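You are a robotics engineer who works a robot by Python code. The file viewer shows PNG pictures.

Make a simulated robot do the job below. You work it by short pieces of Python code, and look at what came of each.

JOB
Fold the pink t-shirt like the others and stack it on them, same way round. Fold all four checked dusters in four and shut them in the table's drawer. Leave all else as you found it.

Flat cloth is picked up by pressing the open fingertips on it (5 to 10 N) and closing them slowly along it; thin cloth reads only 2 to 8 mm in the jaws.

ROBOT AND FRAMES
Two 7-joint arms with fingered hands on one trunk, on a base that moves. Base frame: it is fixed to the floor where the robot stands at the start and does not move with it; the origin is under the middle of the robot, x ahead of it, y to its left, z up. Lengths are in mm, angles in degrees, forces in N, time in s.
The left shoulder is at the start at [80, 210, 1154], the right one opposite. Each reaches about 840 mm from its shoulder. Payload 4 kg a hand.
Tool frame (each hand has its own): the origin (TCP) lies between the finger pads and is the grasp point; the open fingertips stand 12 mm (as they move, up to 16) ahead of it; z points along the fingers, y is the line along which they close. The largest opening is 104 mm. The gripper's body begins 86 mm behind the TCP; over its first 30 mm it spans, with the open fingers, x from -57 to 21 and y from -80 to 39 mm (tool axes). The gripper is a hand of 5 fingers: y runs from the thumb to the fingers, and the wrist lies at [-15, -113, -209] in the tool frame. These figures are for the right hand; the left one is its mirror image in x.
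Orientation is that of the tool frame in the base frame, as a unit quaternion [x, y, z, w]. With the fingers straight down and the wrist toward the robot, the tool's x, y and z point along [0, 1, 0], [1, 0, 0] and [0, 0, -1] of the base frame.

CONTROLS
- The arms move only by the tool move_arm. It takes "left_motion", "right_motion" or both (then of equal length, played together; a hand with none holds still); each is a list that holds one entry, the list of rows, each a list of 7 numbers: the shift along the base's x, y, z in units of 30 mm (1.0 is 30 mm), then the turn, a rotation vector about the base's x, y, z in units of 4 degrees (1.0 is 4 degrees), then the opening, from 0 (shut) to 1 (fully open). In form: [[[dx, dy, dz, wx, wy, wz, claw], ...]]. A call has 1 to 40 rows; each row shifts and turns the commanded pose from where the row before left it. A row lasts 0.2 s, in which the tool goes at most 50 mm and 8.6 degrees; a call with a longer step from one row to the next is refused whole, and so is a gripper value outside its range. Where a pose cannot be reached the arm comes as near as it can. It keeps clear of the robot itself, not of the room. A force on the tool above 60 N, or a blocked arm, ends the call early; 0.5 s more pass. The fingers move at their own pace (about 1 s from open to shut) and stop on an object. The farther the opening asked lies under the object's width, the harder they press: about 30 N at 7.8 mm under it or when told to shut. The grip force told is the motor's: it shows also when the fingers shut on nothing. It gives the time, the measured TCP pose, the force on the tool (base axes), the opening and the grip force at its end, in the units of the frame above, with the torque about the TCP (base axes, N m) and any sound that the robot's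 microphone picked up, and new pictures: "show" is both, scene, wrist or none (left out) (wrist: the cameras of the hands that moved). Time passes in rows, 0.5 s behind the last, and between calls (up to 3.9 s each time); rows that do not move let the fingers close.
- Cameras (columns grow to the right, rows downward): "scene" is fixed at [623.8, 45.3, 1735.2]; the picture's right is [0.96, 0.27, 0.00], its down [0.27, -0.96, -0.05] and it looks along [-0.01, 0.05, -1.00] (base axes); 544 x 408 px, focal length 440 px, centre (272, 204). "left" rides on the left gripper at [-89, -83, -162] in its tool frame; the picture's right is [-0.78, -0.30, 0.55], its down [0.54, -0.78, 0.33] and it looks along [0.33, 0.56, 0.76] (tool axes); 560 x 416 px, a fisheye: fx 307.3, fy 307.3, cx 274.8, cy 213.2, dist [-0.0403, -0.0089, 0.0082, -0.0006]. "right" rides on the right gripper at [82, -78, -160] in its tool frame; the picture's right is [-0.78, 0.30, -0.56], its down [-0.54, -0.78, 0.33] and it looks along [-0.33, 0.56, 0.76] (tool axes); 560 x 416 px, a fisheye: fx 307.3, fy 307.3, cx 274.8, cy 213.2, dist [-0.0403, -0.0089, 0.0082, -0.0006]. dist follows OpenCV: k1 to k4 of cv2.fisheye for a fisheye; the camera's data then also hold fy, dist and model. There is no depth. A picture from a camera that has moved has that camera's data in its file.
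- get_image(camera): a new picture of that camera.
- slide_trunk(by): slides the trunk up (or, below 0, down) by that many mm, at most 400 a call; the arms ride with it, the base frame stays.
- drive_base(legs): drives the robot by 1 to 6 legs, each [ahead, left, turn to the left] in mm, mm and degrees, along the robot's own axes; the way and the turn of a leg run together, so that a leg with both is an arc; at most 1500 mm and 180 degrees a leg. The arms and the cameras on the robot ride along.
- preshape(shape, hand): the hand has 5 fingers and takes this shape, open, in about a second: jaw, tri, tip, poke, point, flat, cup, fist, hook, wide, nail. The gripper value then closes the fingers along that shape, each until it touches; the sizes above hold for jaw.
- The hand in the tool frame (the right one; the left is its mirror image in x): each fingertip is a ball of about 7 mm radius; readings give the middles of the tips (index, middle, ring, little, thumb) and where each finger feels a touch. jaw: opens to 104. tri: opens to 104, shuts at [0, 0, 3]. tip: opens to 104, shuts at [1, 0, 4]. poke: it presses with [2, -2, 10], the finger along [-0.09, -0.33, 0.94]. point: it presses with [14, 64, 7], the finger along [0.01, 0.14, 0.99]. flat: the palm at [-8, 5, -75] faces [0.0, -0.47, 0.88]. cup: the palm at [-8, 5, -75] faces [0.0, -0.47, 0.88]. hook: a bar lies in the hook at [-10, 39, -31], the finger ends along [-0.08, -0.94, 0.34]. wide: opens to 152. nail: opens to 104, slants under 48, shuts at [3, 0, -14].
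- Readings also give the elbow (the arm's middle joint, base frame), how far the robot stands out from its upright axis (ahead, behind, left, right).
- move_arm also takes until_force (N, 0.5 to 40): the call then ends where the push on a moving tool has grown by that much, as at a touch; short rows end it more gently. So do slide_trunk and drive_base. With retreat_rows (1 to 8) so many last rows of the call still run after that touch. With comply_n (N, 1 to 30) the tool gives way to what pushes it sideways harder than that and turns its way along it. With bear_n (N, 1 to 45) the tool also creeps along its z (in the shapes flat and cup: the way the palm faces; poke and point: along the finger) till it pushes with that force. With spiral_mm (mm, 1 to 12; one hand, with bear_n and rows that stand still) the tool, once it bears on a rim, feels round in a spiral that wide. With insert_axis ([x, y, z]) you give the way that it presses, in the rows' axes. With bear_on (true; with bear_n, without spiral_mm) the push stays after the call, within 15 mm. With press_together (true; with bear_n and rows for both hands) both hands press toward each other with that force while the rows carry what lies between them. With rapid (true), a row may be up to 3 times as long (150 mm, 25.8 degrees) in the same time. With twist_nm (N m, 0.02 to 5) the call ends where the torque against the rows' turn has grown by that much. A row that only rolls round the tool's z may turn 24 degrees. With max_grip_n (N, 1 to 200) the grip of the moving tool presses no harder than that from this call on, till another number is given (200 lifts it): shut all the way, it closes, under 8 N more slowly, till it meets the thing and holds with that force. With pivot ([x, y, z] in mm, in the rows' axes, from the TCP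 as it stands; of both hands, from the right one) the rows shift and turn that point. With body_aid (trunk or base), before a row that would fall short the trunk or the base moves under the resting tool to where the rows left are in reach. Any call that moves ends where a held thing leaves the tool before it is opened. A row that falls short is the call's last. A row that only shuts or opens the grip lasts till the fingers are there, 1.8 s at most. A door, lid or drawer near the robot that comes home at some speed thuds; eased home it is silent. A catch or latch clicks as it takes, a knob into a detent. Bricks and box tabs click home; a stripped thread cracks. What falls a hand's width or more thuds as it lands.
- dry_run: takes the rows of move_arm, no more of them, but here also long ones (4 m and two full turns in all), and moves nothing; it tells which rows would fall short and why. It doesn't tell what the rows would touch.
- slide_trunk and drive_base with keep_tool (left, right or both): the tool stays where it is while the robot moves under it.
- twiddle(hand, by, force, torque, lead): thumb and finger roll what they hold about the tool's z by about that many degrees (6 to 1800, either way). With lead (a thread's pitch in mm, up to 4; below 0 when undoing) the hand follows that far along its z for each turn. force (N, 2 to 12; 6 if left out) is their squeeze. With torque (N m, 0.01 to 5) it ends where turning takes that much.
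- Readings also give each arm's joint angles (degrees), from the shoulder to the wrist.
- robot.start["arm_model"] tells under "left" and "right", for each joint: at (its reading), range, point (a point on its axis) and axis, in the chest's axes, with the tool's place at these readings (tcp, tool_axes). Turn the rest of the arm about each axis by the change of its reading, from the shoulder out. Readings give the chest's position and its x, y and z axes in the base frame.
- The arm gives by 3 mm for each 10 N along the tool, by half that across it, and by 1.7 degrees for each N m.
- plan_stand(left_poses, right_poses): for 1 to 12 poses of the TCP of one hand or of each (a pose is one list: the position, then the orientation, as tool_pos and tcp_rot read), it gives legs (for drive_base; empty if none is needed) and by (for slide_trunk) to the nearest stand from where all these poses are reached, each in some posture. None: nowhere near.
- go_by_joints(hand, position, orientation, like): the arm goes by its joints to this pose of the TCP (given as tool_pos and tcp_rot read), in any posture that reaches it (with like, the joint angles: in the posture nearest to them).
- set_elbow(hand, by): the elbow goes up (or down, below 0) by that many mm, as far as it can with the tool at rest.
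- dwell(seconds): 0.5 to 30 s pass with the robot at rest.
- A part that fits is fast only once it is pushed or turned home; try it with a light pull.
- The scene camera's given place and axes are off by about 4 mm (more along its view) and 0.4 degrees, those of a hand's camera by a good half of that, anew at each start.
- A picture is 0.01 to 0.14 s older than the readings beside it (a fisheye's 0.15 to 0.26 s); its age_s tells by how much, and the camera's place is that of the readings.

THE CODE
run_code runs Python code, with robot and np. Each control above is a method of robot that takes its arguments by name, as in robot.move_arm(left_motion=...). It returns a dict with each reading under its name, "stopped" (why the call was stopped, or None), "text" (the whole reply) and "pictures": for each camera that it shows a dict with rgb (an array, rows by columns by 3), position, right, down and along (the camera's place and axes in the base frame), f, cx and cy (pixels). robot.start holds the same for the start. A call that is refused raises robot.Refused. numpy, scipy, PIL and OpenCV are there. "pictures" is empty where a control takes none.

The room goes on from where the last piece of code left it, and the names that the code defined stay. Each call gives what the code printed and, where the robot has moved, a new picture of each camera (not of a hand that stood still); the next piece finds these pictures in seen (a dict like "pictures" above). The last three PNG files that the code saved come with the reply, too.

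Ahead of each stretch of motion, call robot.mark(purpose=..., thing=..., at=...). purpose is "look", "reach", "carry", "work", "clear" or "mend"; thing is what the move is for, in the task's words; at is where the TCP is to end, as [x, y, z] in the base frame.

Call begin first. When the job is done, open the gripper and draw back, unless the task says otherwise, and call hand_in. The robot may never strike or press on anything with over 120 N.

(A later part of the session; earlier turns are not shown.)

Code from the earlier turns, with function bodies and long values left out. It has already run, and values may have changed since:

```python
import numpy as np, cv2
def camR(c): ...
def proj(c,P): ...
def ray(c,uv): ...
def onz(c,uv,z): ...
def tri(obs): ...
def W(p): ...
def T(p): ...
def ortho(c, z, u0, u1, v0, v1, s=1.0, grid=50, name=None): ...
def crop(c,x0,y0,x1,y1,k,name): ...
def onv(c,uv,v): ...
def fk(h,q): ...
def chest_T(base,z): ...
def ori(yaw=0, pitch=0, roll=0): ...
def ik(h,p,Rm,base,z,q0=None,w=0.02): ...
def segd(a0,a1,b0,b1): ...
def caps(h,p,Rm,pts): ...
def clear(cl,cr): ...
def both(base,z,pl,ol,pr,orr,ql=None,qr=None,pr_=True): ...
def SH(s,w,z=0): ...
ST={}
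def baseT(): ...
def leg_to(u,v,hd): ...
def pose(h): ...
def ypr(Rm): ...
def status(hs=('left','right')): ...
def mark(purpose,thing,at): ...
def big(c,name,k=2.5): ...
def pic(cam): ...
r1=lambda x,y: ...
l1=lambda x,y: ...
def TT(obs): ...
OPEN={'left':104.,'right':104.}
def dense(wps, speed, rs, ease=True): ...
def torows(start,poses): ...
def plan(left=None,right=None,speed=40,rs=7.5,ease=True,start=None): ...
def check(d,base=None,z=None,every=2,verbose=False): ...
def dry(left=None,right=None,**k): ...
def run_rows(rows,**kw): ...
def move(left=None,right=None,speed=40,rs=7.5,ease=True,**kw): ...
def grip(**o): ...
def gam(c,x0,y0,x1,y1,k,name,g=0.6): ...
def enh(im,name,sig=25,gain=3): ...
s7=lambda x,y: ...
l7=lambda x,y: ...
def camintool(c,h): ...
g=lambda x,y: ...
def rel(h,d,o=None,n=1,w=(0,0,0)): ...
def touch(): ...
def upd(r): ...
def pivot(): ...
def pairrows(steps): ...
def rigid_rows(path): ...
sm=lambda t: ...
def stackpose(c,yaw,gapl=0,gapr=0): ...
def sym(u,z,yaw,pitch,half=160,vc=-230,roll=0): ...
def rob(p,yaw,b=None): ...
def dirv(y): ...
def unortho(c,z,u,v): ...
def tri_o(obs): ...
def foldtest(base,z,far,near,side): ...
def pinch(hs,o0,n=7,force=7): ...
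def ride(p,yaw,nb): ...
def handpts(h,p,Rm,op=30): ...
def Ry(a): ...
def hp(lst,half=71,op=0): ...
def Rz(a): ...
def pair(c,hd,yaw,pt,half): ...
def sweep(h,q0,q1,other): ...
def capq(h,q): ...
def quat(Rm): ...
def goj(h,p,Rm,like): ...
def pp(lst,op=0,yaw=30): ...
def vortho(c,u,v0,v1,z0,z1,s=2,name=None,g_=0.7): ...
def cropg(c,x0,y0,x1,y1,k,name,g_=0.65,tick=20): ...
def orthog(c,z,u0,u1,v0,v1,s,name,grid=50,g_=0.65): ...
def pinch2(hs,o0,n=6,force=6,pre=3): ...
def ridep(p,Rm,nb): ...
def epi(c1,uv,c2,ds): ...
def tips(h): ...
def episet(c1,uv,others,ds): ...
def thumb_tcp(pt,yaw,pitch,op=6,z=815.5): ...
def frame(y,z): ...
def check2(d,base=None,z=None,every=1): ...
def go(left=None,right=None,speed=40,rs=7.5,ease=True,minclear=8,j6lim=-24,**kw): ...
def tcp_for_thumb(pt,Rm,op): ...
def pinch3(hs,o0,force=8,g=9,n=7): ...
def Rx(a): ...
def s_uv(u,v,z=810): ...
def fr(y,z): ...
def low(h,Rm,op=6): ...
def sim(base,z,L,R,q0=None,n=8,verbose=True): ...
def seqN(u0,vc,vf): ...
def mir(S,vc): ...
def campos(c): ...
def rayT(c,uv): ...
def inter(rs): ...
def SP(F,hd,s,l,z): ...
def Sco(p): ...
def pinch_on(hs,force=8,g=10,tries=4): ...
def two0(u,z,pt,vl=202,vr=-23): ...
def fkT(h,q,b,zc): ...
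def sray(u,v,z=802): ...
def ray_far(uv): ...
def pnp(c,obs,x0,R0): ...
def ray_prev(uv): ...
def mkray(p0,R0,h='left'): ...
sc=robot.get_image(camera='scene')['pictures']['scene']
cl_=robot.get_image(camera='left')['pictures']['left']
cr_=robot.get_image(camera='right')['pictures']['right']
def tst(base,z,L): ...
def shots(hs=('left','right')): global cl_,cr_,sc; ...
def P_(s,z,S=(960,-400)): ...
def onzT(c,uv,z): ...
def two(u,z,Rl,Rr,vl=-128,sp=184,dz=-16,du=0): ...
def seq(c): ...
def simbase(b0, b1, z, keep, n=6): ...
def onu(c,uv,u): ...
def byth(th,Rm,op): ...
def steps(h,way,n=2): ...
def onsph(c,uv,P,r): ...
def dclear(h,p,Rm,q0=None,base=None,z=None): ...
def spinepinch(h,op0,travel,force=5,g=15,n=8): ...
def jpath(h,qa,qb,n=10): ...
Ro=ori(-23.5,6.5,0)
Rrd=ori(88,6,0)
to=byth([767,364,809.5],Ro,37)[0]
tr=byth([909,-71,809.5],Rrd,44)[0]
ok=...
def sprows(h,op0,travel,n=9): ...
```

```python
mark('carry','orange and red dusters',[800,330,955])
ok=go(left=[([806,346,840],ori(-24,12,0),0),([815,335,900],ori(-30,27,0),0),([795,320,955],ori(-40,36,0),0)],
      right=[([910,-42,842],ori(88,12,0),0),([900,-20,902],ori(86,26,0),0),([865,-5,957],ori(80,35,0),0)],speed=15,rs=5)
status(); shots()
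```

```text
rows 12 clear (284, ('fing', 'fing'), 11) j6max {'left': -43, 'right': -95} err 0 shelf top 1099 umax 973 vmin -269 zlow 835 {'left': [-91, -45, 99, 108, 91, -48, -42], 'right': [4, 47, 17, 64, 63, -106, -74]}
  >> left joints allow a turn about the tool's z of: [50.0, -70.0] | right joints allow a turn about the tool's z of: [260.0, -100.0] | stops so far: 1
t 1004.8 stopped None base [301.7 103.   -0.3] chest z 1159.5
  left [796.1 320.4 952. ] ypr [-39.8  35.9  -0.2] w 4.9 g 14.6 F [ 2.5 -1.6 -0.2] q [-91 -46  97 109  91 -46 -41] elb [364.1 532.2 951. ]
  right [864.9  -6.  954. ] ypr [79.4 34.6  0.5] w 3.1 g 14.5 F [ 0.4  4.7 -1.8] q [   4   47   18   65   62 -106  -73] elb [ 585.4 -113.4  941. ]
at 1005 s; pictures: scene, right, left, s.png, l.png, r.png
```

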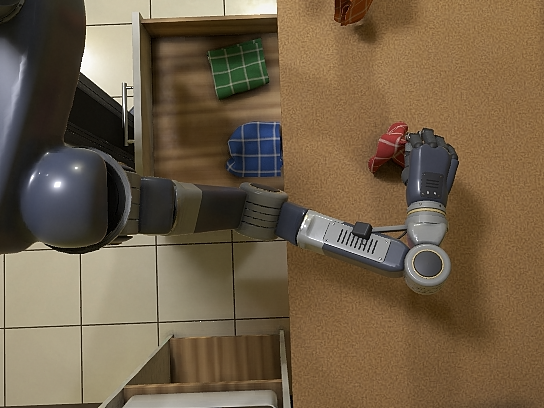

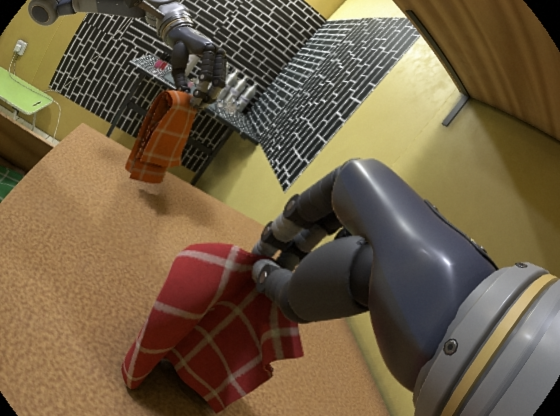

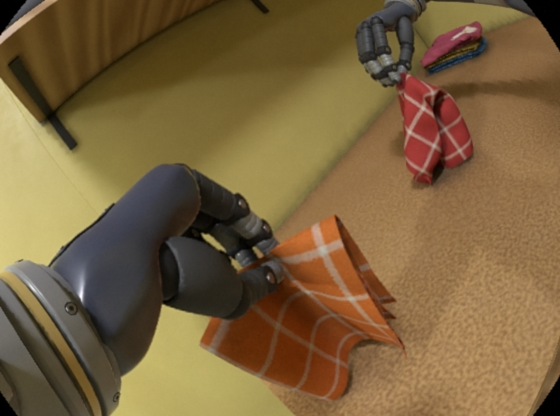

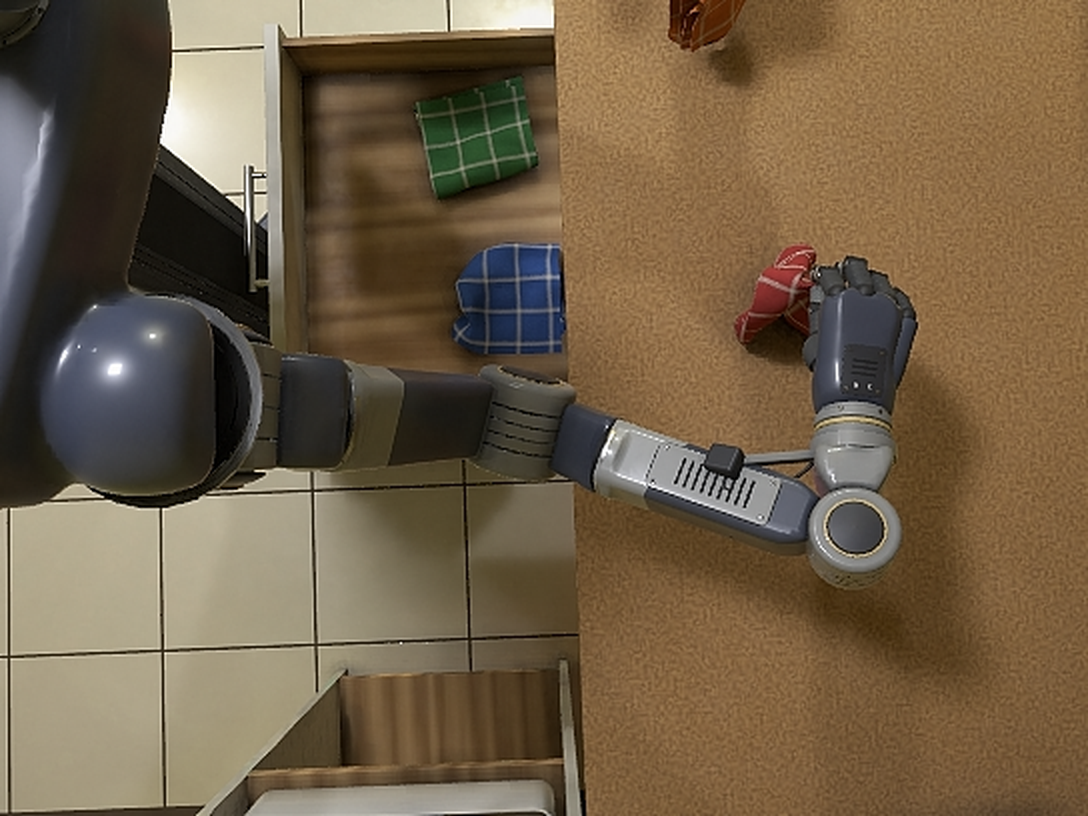

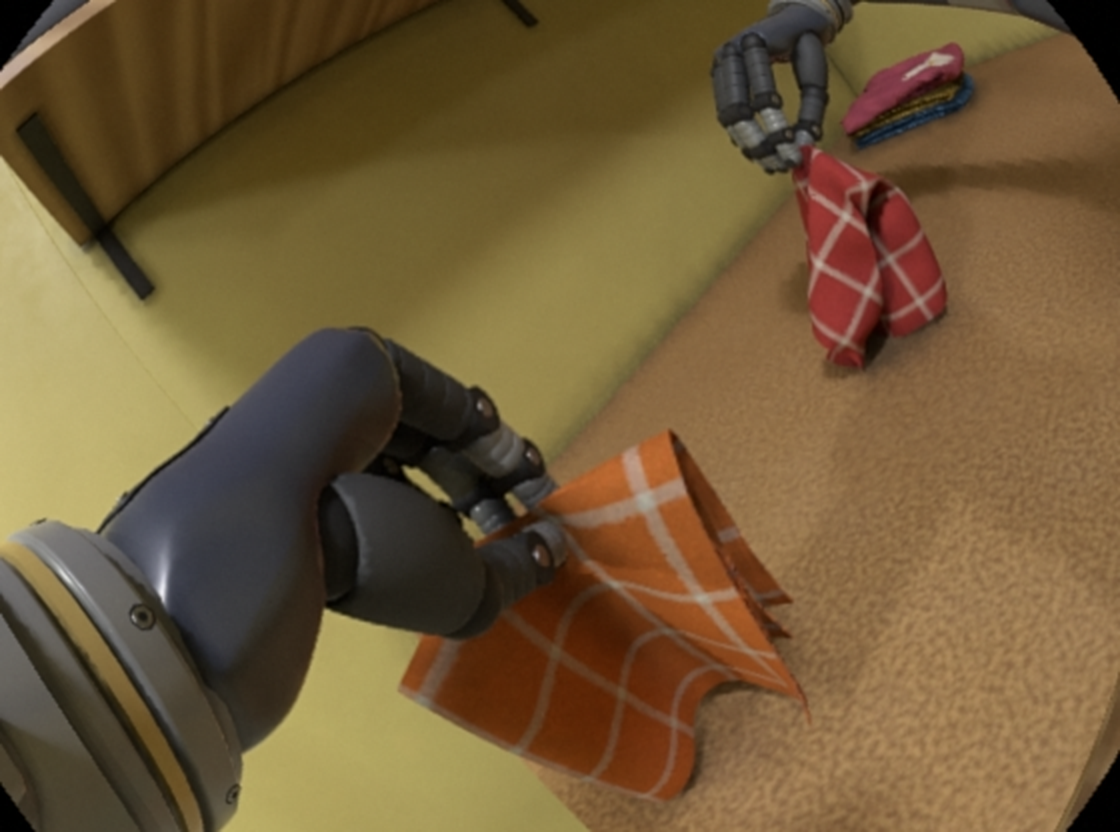

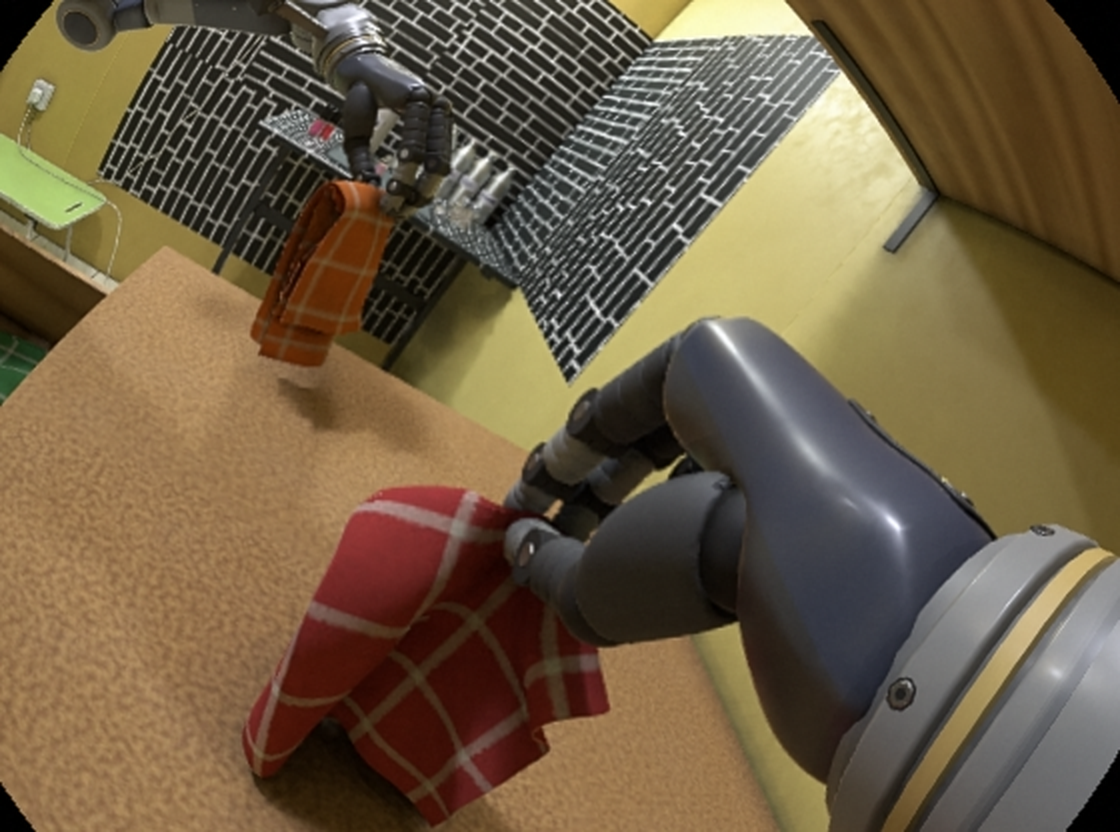

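```python
cropg(cl_,370,55,490,195,7,'a.png',g_=0.55); cropg(cr_,110,225,320,416,5,'b.png',g_=0.5); cropg(sc,360,110,430,185,11,'c.png',g_=0.55)
print(ST['right_fingertips'])
```

```text
[[5.7, 11.1, 4.3], [-11.0, 7.2, 3.4], [-28.8, 2.5, 0.9], [-43.2, 5.8, -12.2], [2.1, -0.9, 0.3]]
at 1005 s; pictures: a.png, b.png, c.png
```

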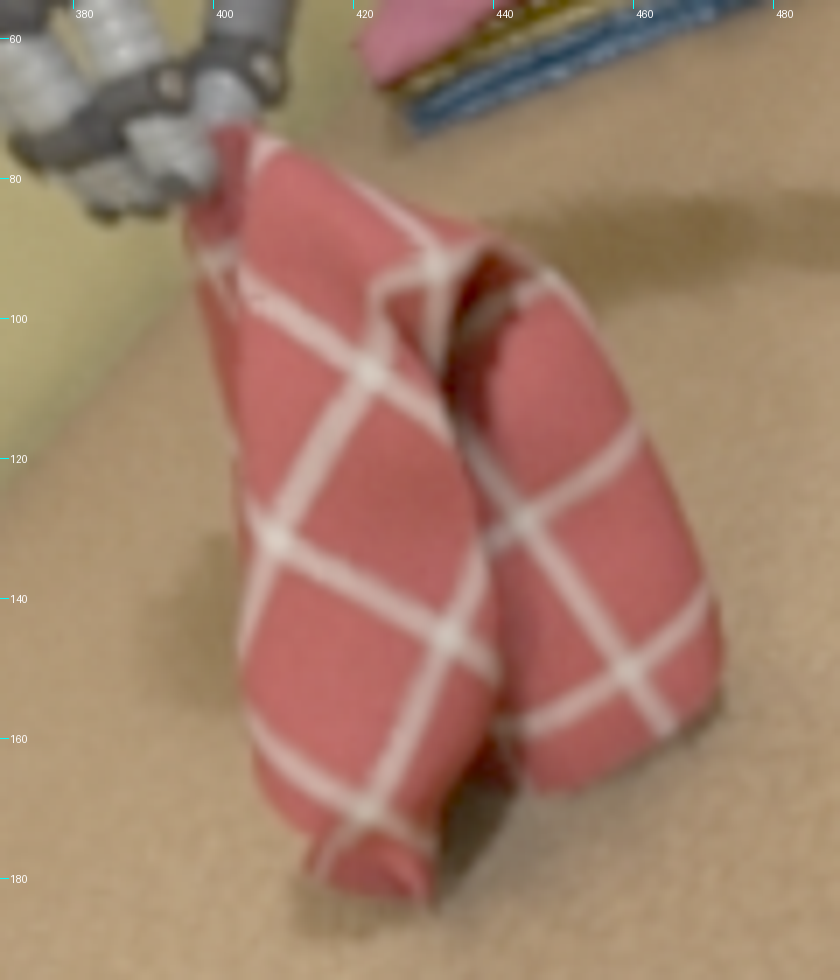

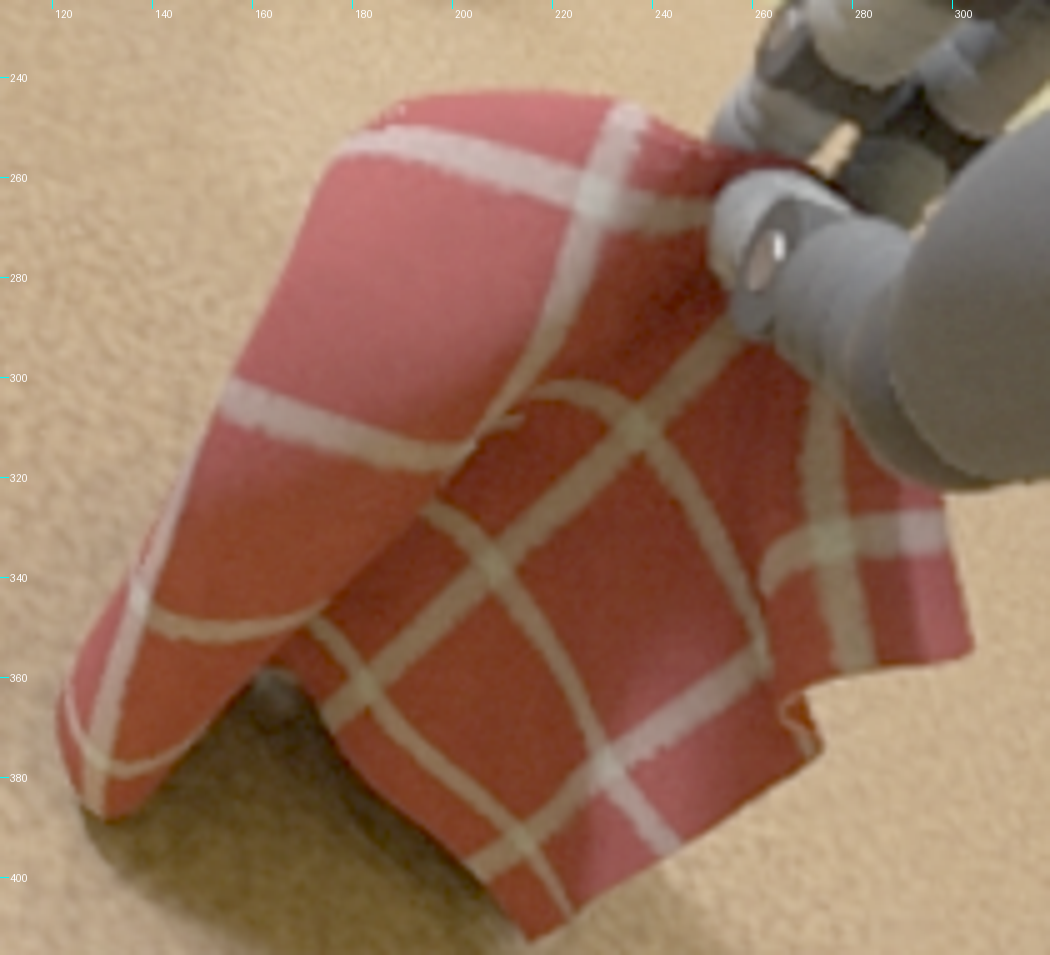

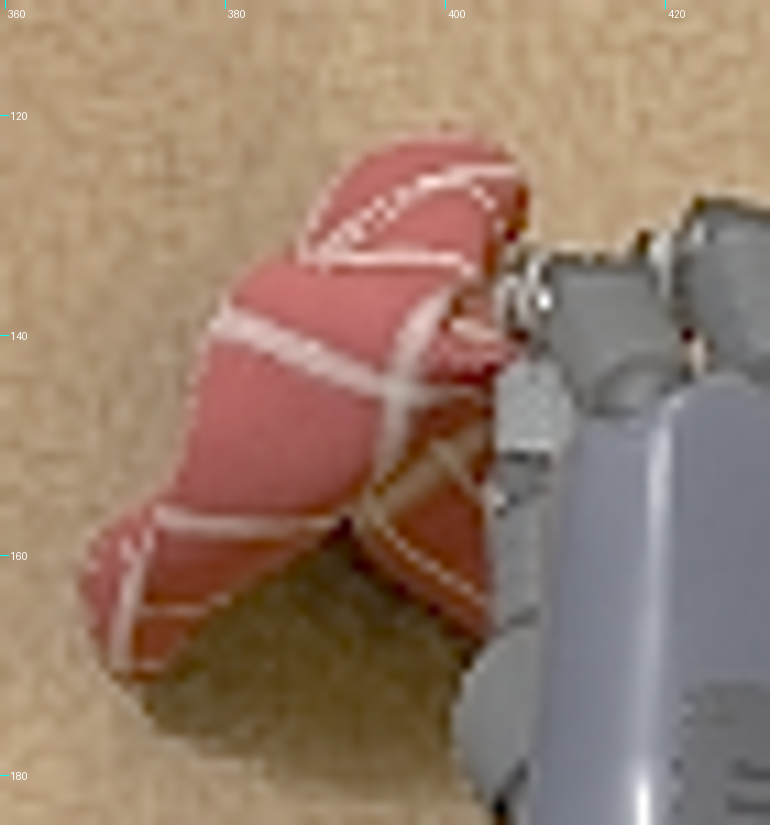

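```python
ok=go(right=[([850,0,988],ori(72,35,0),0)],speed=12,rs=4)
status(['right']); shots([])
cropg(cl_,370,30,500,195,6,'a.png',g_=0.55); cropg(cr_,110,225,320,416,5,'b.png',g_=0.5)
```

```text
rows 5 clear (280, ('fing', 'fing'), 3) j6max {'right': -103} err 0 shelf top 0 umax 918 vmin -268 zlow 874 {'right': [1, 43, 19, 79, 61, -103, -62]}
  >> right joints allow a turn about the tool's z of: [270.0, -120.0] | stops so far: 1
t 1008.1 stopped None base [301.8 103.1  -0.3] chest z 1159.5
  right [850.5  -0.1 987.7] ypr [72.7 34.8 -0.5] w 3.1 g 14.7 F [ 1.  4. -2.] q [   2   43   19   80   62 -104  -63] elb [ 571.  -102.5  927. ]
at 1008 s; pictures: scene, right, s.png, a.png, b.png
```

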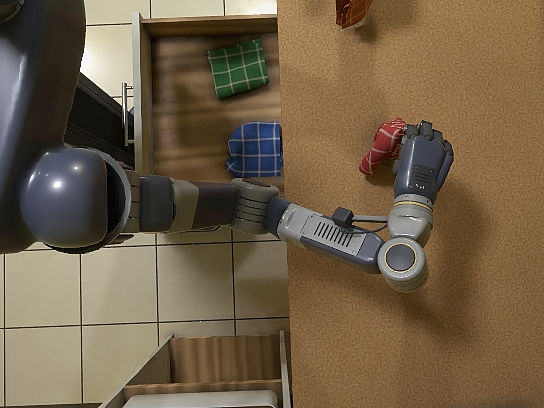

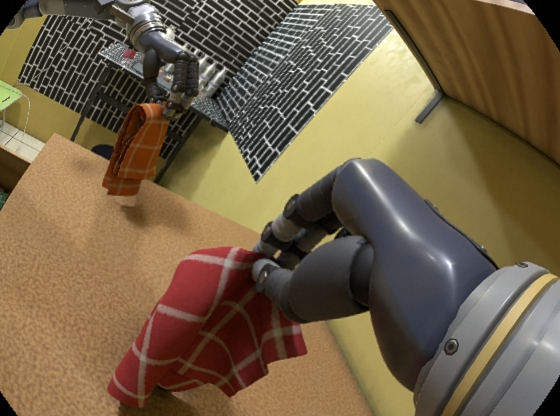

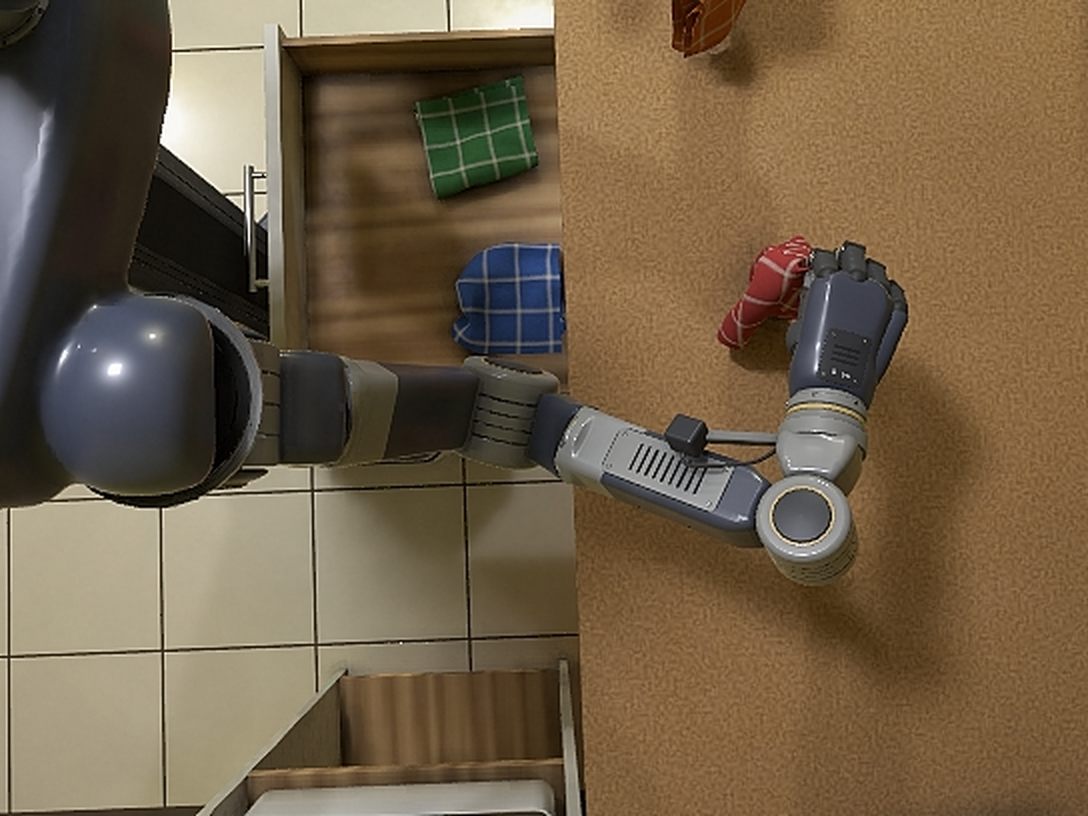

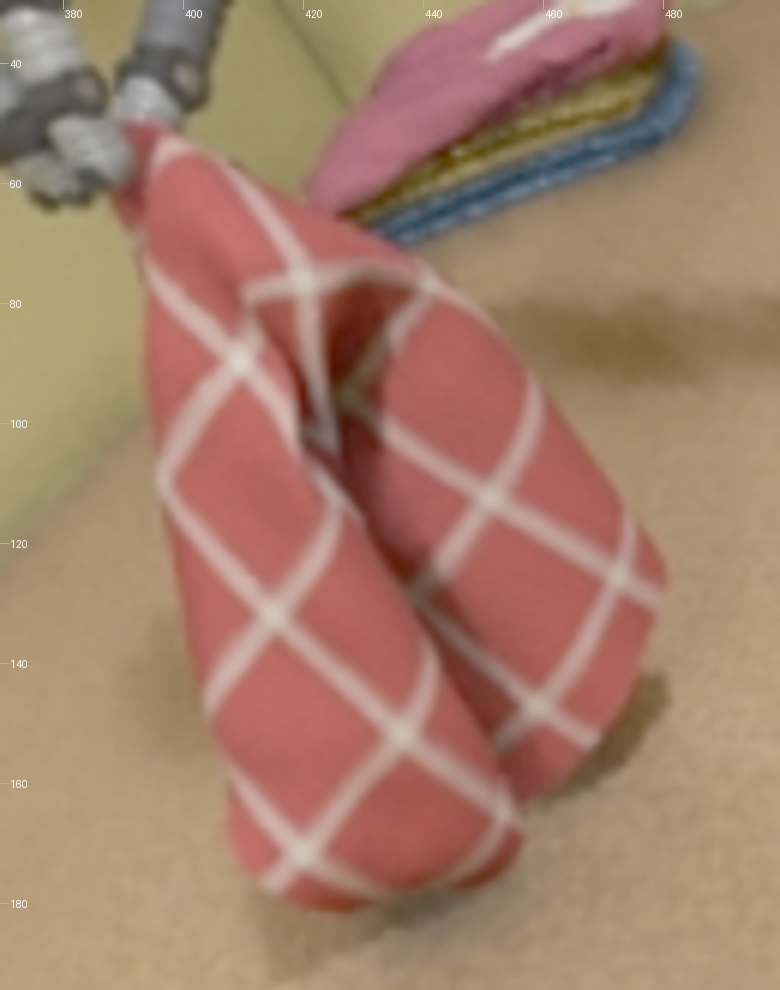

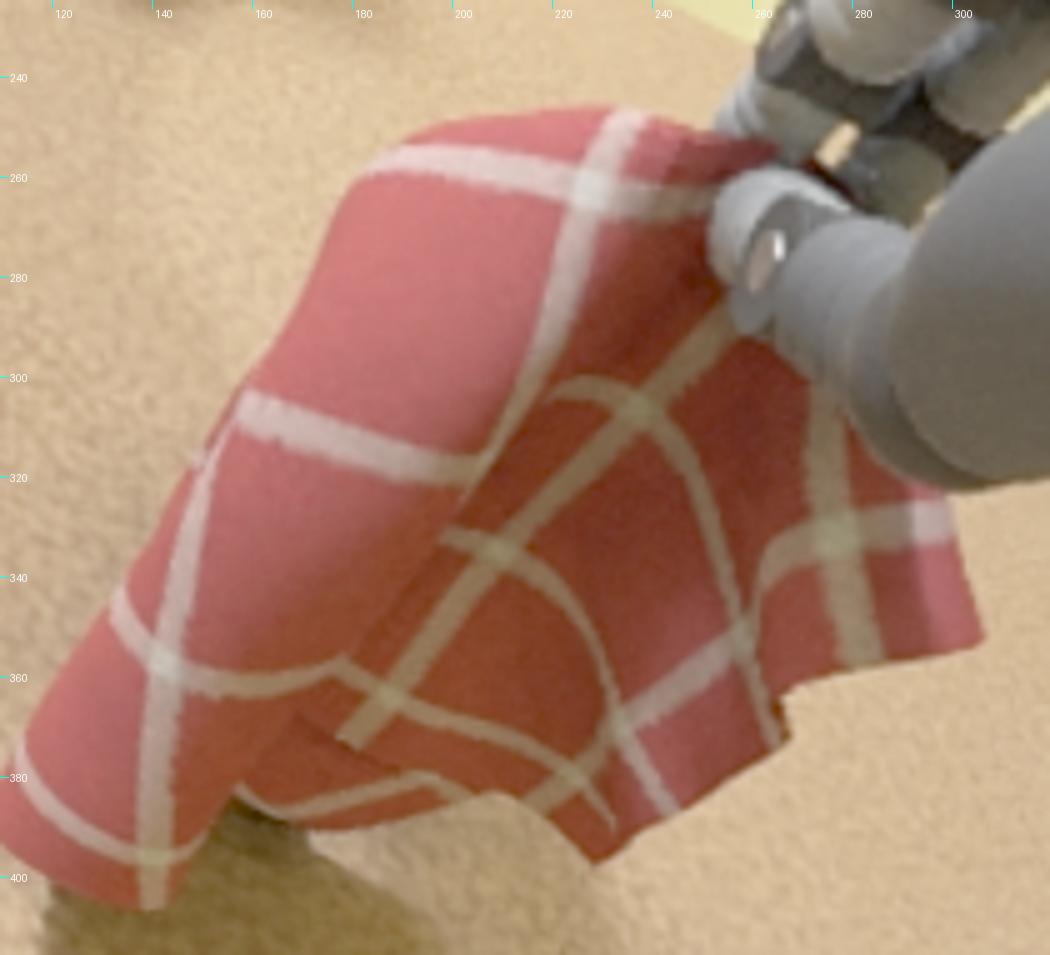

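```python
for nm,uv in [('near corner',(125,398)),('inner hem',(172,390)),('outer far corner',(229,397))]: print(nm,[onzT(cr_,uv,z) for z in (800,815,830)])
print(inter([rayT(cr_,(110,390)),rayT(cl_,(480,128))]),inter([rayT(cr_,(110,390)),rayT(sc,(359,171))]))
B0=baseT(); z=ST['chest position'][2]
Rw=[pose('right'),([800,-20,960],ori(76,35,0)),([745,-70,935],ori(82,35,0)),([705,-125,890],ori(88,33,0)),([690,-165,850],ori(89,28,0)),([683,-195,820],ori(89,22,0))]
sim(B0,z,[pose('left')]*6,Rw)
print()
for B1 in [(170,20,0),(130,0,0)]:
    d=np.array([B1[0]-B0[0],B1[1]-B0[1],0]); L=(pose('left')[0]+d,pose('left')[1])
    sim(B1,z,[L]*5,[(np.array([840,-5,962.])+d,ori(74,35,0))]+Rw[2:])
```

```text
near corner [array([818.6, -20.5, 800. ]), array([813.5, -26. , 815. ]), array([808.4, -31.6, 830. ])]
inner hem [array([871.9,  -3.6, 800. ]), array([863.9, -10.1, 815. ]), array([855.9, -16.6, 830. ])]
outer far corner [array([944.1,  -7.1, 800. ]), array([932.1, -13.4, 815. ]), array([920.1, -19.7, 830. ])]
(array([794.2, -28.6, 835.9]), [0.7, 0.7]) (array([783.8, -42.4, 870.4]), [0.2, 0.2])
0 clr 280 ('fing', 'fing') err [0, 0] top 0 um 902 [[-91, -47, 98, 107, 92, -46, -42], [1, 43, 19, 79, 62, -103, -63]]
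1 clr 281 ('fing', 'fing') err [0, 0] top 0 um 895 [[-91, -47, 98, 107, 92, -46, -42], [3, 36, 21, 85, 66, -110, -65]]
2 clr 296 ('up', 'up') err [0, 0] top 0 um 847 [[-91, -47, 98, 107, 92, -46, -42], [24, 30, 3, 86, 80, -115, -69]]
3 clr 296 ('up', 'up') err [0, 0] top 0 um 830 [[-91, -47, 98, 107, 92, -46, -42], [55, 32, -31, 80, 92, -115, -80]]
4 clr 296 ('up', 'up') err [0, 0] top 0 um 830 [[-91, -47, 98, 107, 92, -46, -42], [65, 34, -42, 76, 90, -115, -89]]
5 clr 296 ('up', 'up') err [0, 0] top 0 um 830 [[-91, -47, 98, 107, 92, -46, -42], [68, 36, -46, 73, 85, -115, -94]]

0 clr 281 ('fing', 'fing') err [0, 0] top 0 um 760 [[-92, -47, 98, 107, 92, -46, -42], [2, 40, 19, 78, 63, -104, -67]]
1 clr 270 ('fing', 'fing') err [0, 0] top 0 um 801 [[-92, -47, 98, 107, 92, -46, -42], [3, 48, 16, 58, 62, -103, -79]]
2 clr 275 ('fing', 'fing') err [0, 0] top 0 um 797 [[-92, -47, 98, 107, 92, -46, -42], [10, 45, 15, 56, 61, -112, -88]]
3 clr 296 ('up', 'up') err [0, 0] top 0 um 763 [[-92, -47, 98, 107, 92, -46, -42], [15, 44, 12, 53, 57, -114, -95]]
4 clr 296 ('up', 'up') err [0, 0] top 0 um 753 [[-92, -47, 98, 107, 92, -46, -42], [18, 43, 9, 52, 52, -114, -99]]
0 clr 281 ('fing', 'fing') err [0, 0] top 0 um 720 [[-92, -47, 98, 107, 92, -46, -42], [2, 40, 19, 78, 63, -104, -67]]
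1 clr 264 ('fing', 'fing') err [0, 0] top 0 um 801 [[-92, -47, 98, 107, 92, -46, -42], [2, 56, 15, 44, 60, -97, -83]]
2 clr 268 ('fing', 'fing') err [0, 0] top 0 um 797 [[-92, -47, 98, 107, 92, -46, -42], [9, 52, 14, 43, 60, -106, -91]]
3 clr 296 ('up', 'up') err [0, 0] top 0 um 763 [[-92, -47, 98, 107, 92, -46, -42], [13, 51, 11, 41, 56, -108, -97]]
4 clr 296 ('up', 'up') err [0, 0] top 0 um 753 [[-92, -47, 98, 107, 92, -46, -42], [16, 50, 8, 40, 51, -107, -101]]
at 1008 s; pictures: none, as the robot has not moved
```

```python
mark('mend','red duster: lay back flat for a full grip',[683,-225,820])
ok=go(right=[([848,-3,962],ori(76,35,0),0)],speed=9,rs=3)
if ok:
    r=upd(robot.drive_base(legs=[leg_to(140,10,0)])); print(r['stopped'])
status(); shots([])
cropg(cl_,370,30,500,195,6,'a.png',g_=0.55); cropg(cr_,60,200,320,416,4,'b.png',g_=0.5)
```

```text
rows 4 clear (280, ('fing', 'fing'), 0) j6max {'right': -103} err 0 shelf top 0 umax 901 vmin -265 zlow 972 {'right': [2, 43, 19, 74, 63, -104, -69]}
  >> right joints allow a turn about the tool's z of: [270.0, -120.0] | stops so far: 1
None
t 1011.6 stopped None base [134.7   9.4   0.3] chest z 1159.5
  left [630.5 230.8 952.2] ypr [-39.1  35.7  -0.2] w 4.9 g 14.7 F [ 2.6 -1.5  0.2] q [-91 -47  97 109  91 -46 -41] elb [196.6 438.9 952. ]
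  right [685.3 -91.9 961.9] ypr [75.9 35.1  0.4] w 3.1 g 14.4 F [-1.1  3.   0. ] q [   3   42   19   75   63 -105  -68] elb [ 404.8 -198.2  924. ]
at 1012 s; pictures: scene, right, left, s.png, a.png, b.png
```

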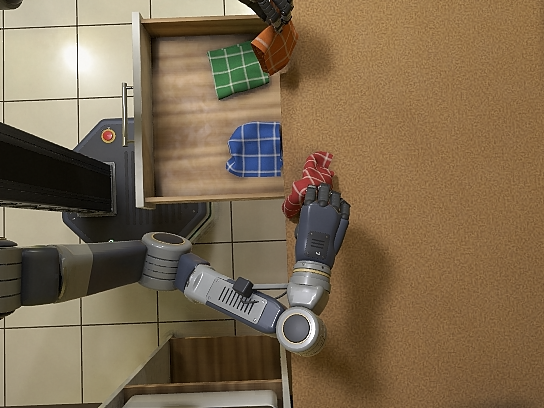

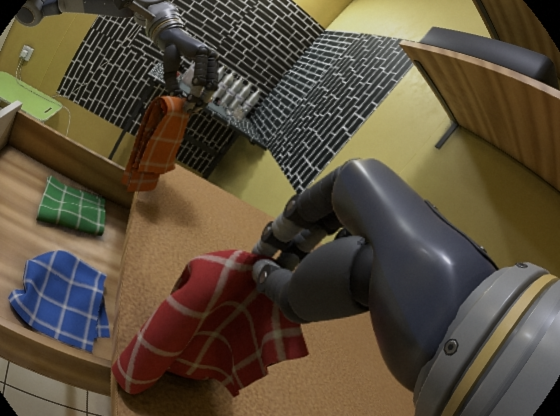

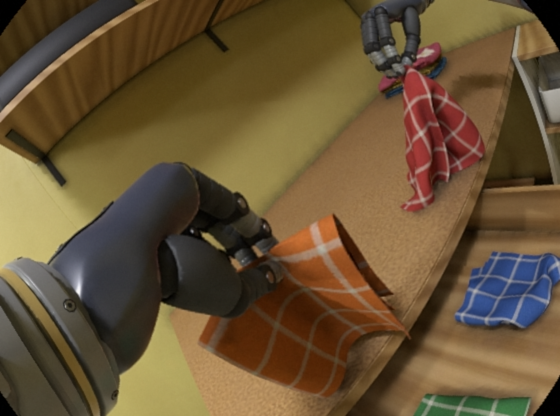

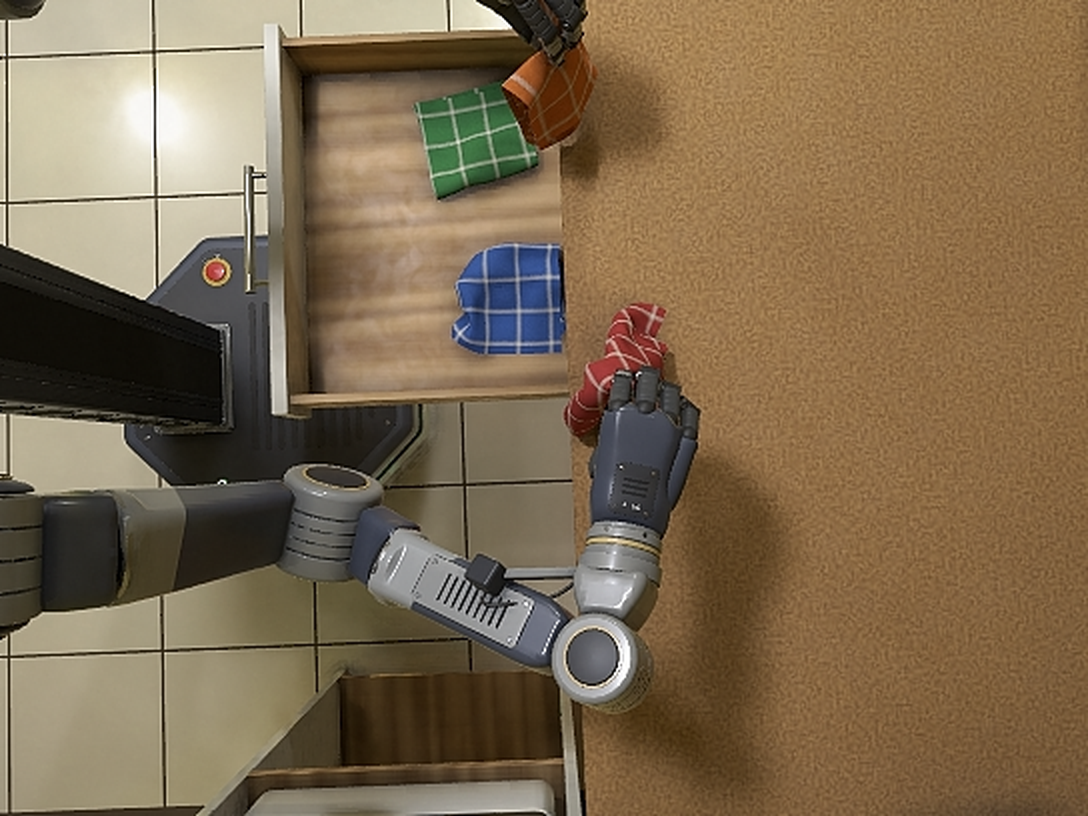

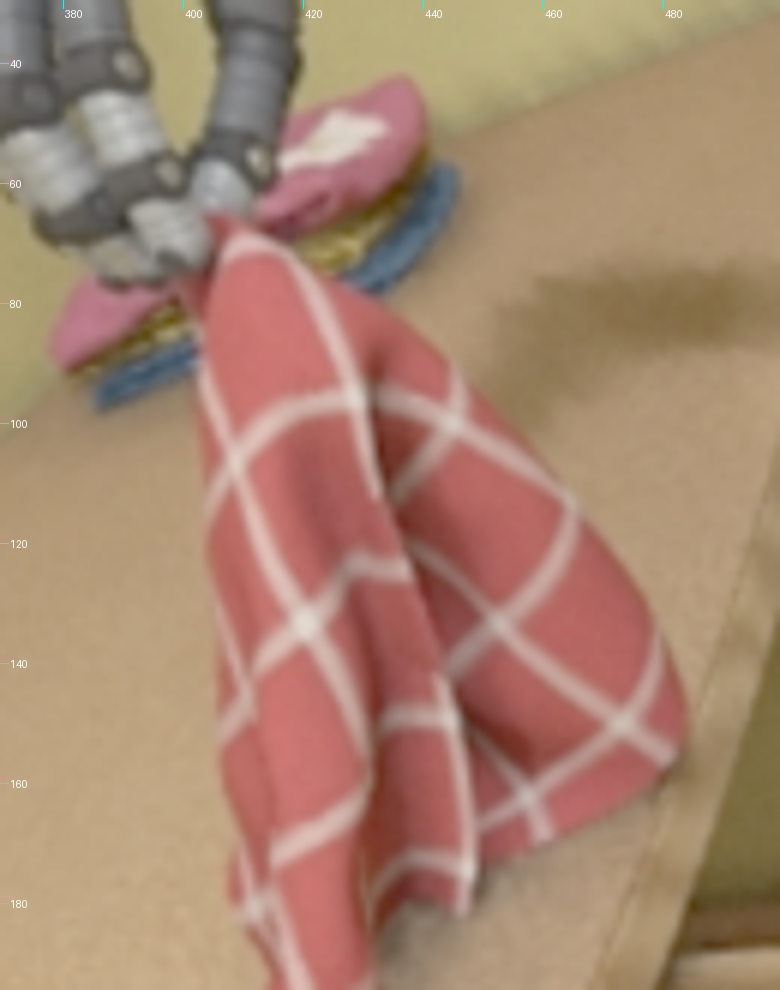

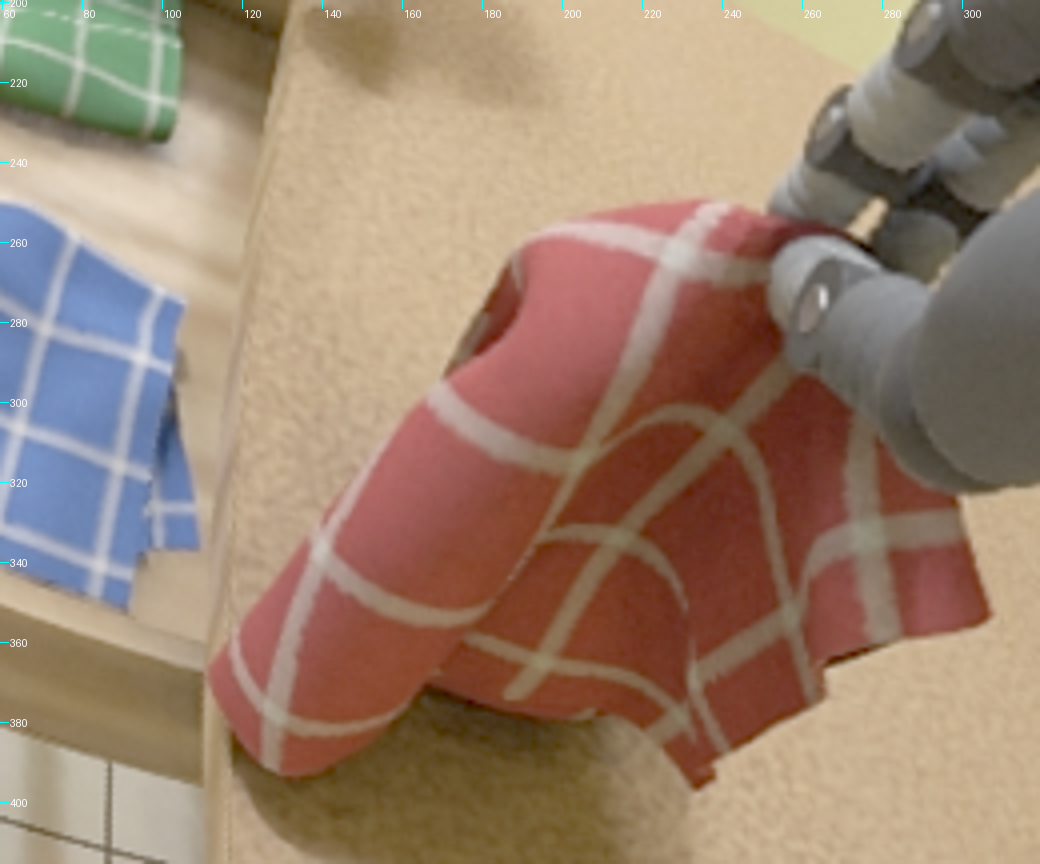

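```python
cropg(cl_,385,55,500,225,6,'a.png',g_=0.55); cropg(sc,275,140,355,225,11,'c.png',g_=0.55)
print('tip',onzT(cl_,(401,207),801),onzT(cl_,(414,212),801),onzT(cl_,(432,203),801),onzT(cl_,(446,181),801), onzT(sc,(332,154),801))
print(inter([rayT(cr_,(112,367)),rayT(cl_,(484,150))]))
```

```text
tip [744.8   7.7 801. ] [713.5  18.6 801. ] [690.4   1.2 801. ] [686.5 -45.1 801. ] [742.1   4.7 801. ]
(array([632. , -99.6, 809.3]), [0.6, 0.6])
at 1012 s; pictures: a.png, c.png
```

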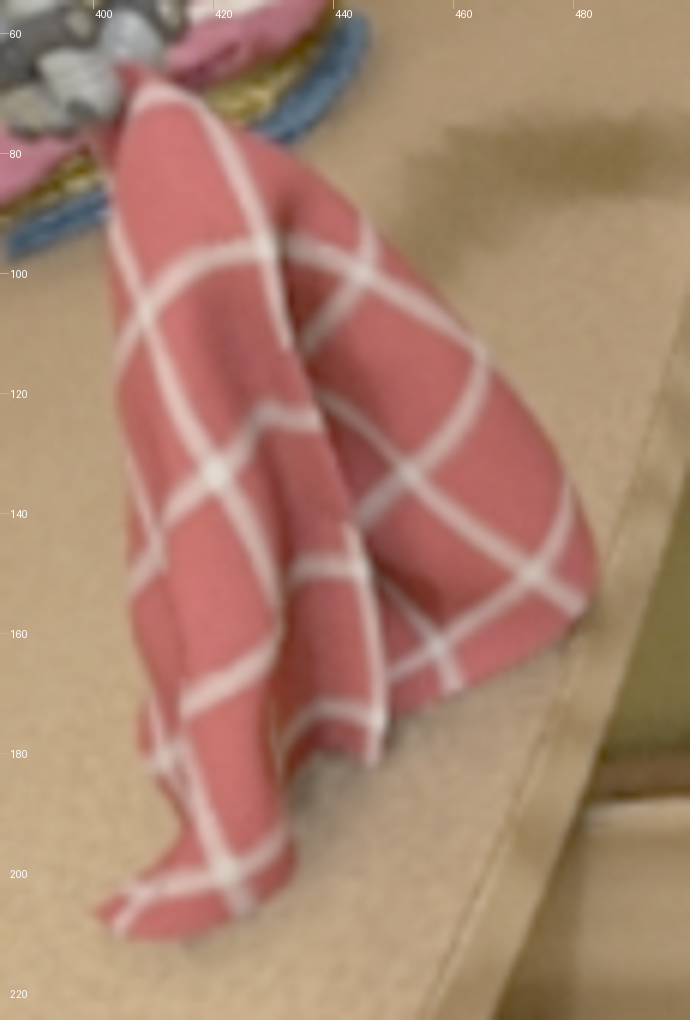

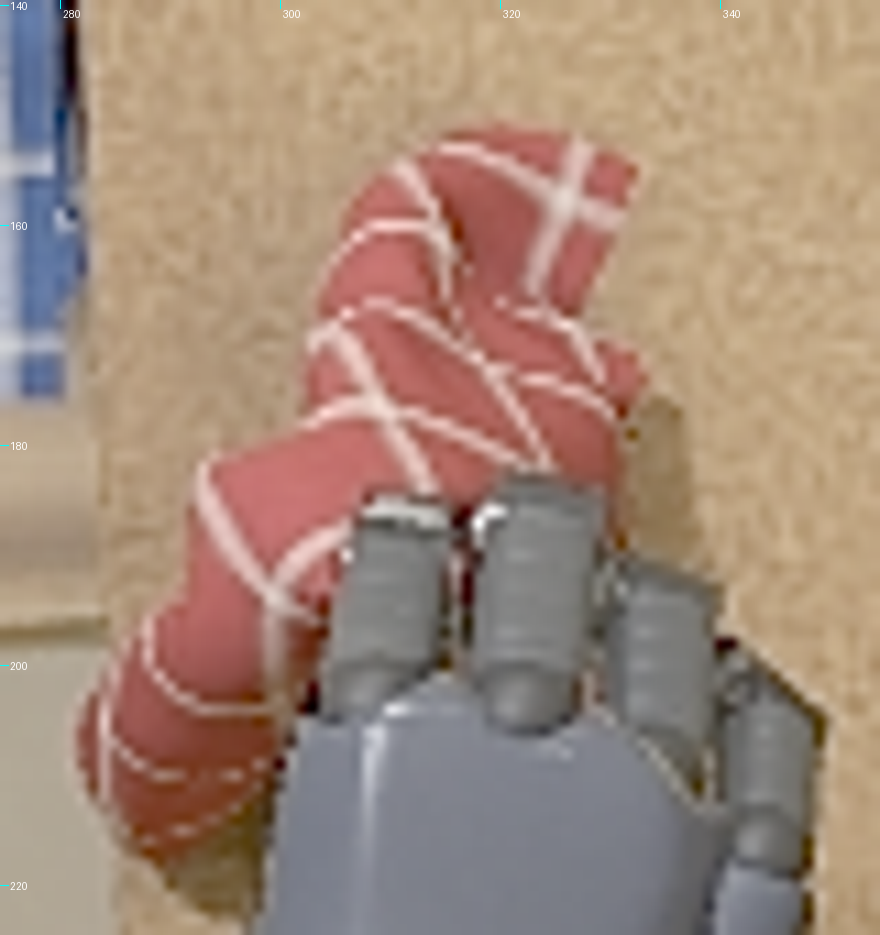

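```python
B0=baseT(); z=ST['chest position'][2]
Lw=[pose('left'),([520,150,930],ori(-62,36,0)),([425,40,890],ori(-86,36,0)),([415,10,842],ori(-90,36,0)),([415,45,790],ori(-90,34,0)),([415,85,740],ori(-90,30,0)),([415,105,710],ori(-90,27,0))]
q=sim(B0,z,Lw,[pose('right')]*7)
for w in Lw[3:]: print(dclear('left',w[0],w[1],q['left']))
```

```text
0 clr 280 ('fing', 'fing') err [0, 0] top 0 um 739 [[-92, -47, 98, 107, 92, -46, -42], [2, 43, 19, 73, 63, -104, -68]]
1 clr 244 ('fing', 'fing') err [0, 0] top 0 um 739 [[-80, -41, 85, 116, 102, -61, -60], [2, 43, 19, 73, 63, -104, -68]]
2 clr 156 ('fing', 'up') err [0, 0] top 0 um 739 [[-84, -36, 67, 118, 99, -64, -69], [2, 43, 19, 73, 63, -104, -68]]
3 clr 134 ('hand', 'up') err [0, 0] top 0 um 739 [[-85, -33, 60, 111, 97, -61, -77], [2, 43, 19, 73, 63, -104, -68]]
4 clr 139 ('hand', 'up') err [0, 0] top 0 um 739 [[-80, -35, 56, 103, 101, -64, -89], [2, 43, 19, 73, 63, -104, -68]]
5 clr 184 ('hand', 'up') err [0, 0] top 0 um 739 [[-79, -36, 55, 95, 102, -66, -97], [2, 43, 19, 73, 63, -104, -68]]
6 clr 231 ('hand', 'up') err [0, 0] top 0 um 739 [[-79, -37, 55, 91, 101, -66, -100], [2, 43, 19, 73, 63, -104, -68]]
({'front': (90, 'fing'), 'Lwall': (120, 'fore'), 'Rwall': (83, 'fing'), 'table': (183, 'hand')}, [-85, -32, 60, 111, 96, -62, -77], 0)
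({'front': (67, 'fing'), 'Lwall': (101, 'fore'), 'Rwall': (84, 'fing'), 'table': (166, 'hand')}, [-80, -35, 56, 103, 101, -64, -89], 0)
({'front': (47, 'cam'), 'Lwall': (65, 'fore'), 'Rwall': (119, 'fing'), 'table': (159, 'wrist')}, [-79, -36, 55, 95, 102, -66, -97], 0)
({'front': (24, 'cam'), 'Lwall': (42, 'fore'), 'Rwall': (139, 'fing'), 'table': (158, 'wrist')}, [-79, -37, 55, 91, 101, -66, -100], 0)
at 1012 s; pictures: none, as the robot has not moved
```

```python
mark('carry','orange duster',[415,12,838])
ok=go(left=[([530,160,940],ori(-60,36,0),0),([430,50,895],ori(-85,36,0),0),([415,14,838],ori(-90,36,0),0)],speed=22,rs=5)
status(['left']); shots(['left']); cropg(sc,140,100,250,210,8,'c.png',g_=0.55); cropg(cr_,0,170,140,330,6,'b.png',g_=0.55)
```

```text
rows 17 clear (139, ('hand', 'up'), 16) j6max {'left': -48} err 0 shelf top 0 umax 655 vmin -14 zlow 960 {'left': [-84, -33, 59, 110, 97, -62, -78]}
  >> left joints allow a turn about the tool's z of: [30.0, -150.0] | stops so far: 1
t 1016.6 stopped None base [134.7   9.4   0.3] chest z 1159.5
  left [414.7  14.5 838.7] ypr [-89.9  36.1  -0. ] w 4.8 g 15.2 F [ 1.2 -2.1  0.6] q [-82 -33  57 112  96 -62 -78] elb [174.4 389.3 913. ]
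at 1017 s; pictures: scene, left, l.png, c.png, b.png
```

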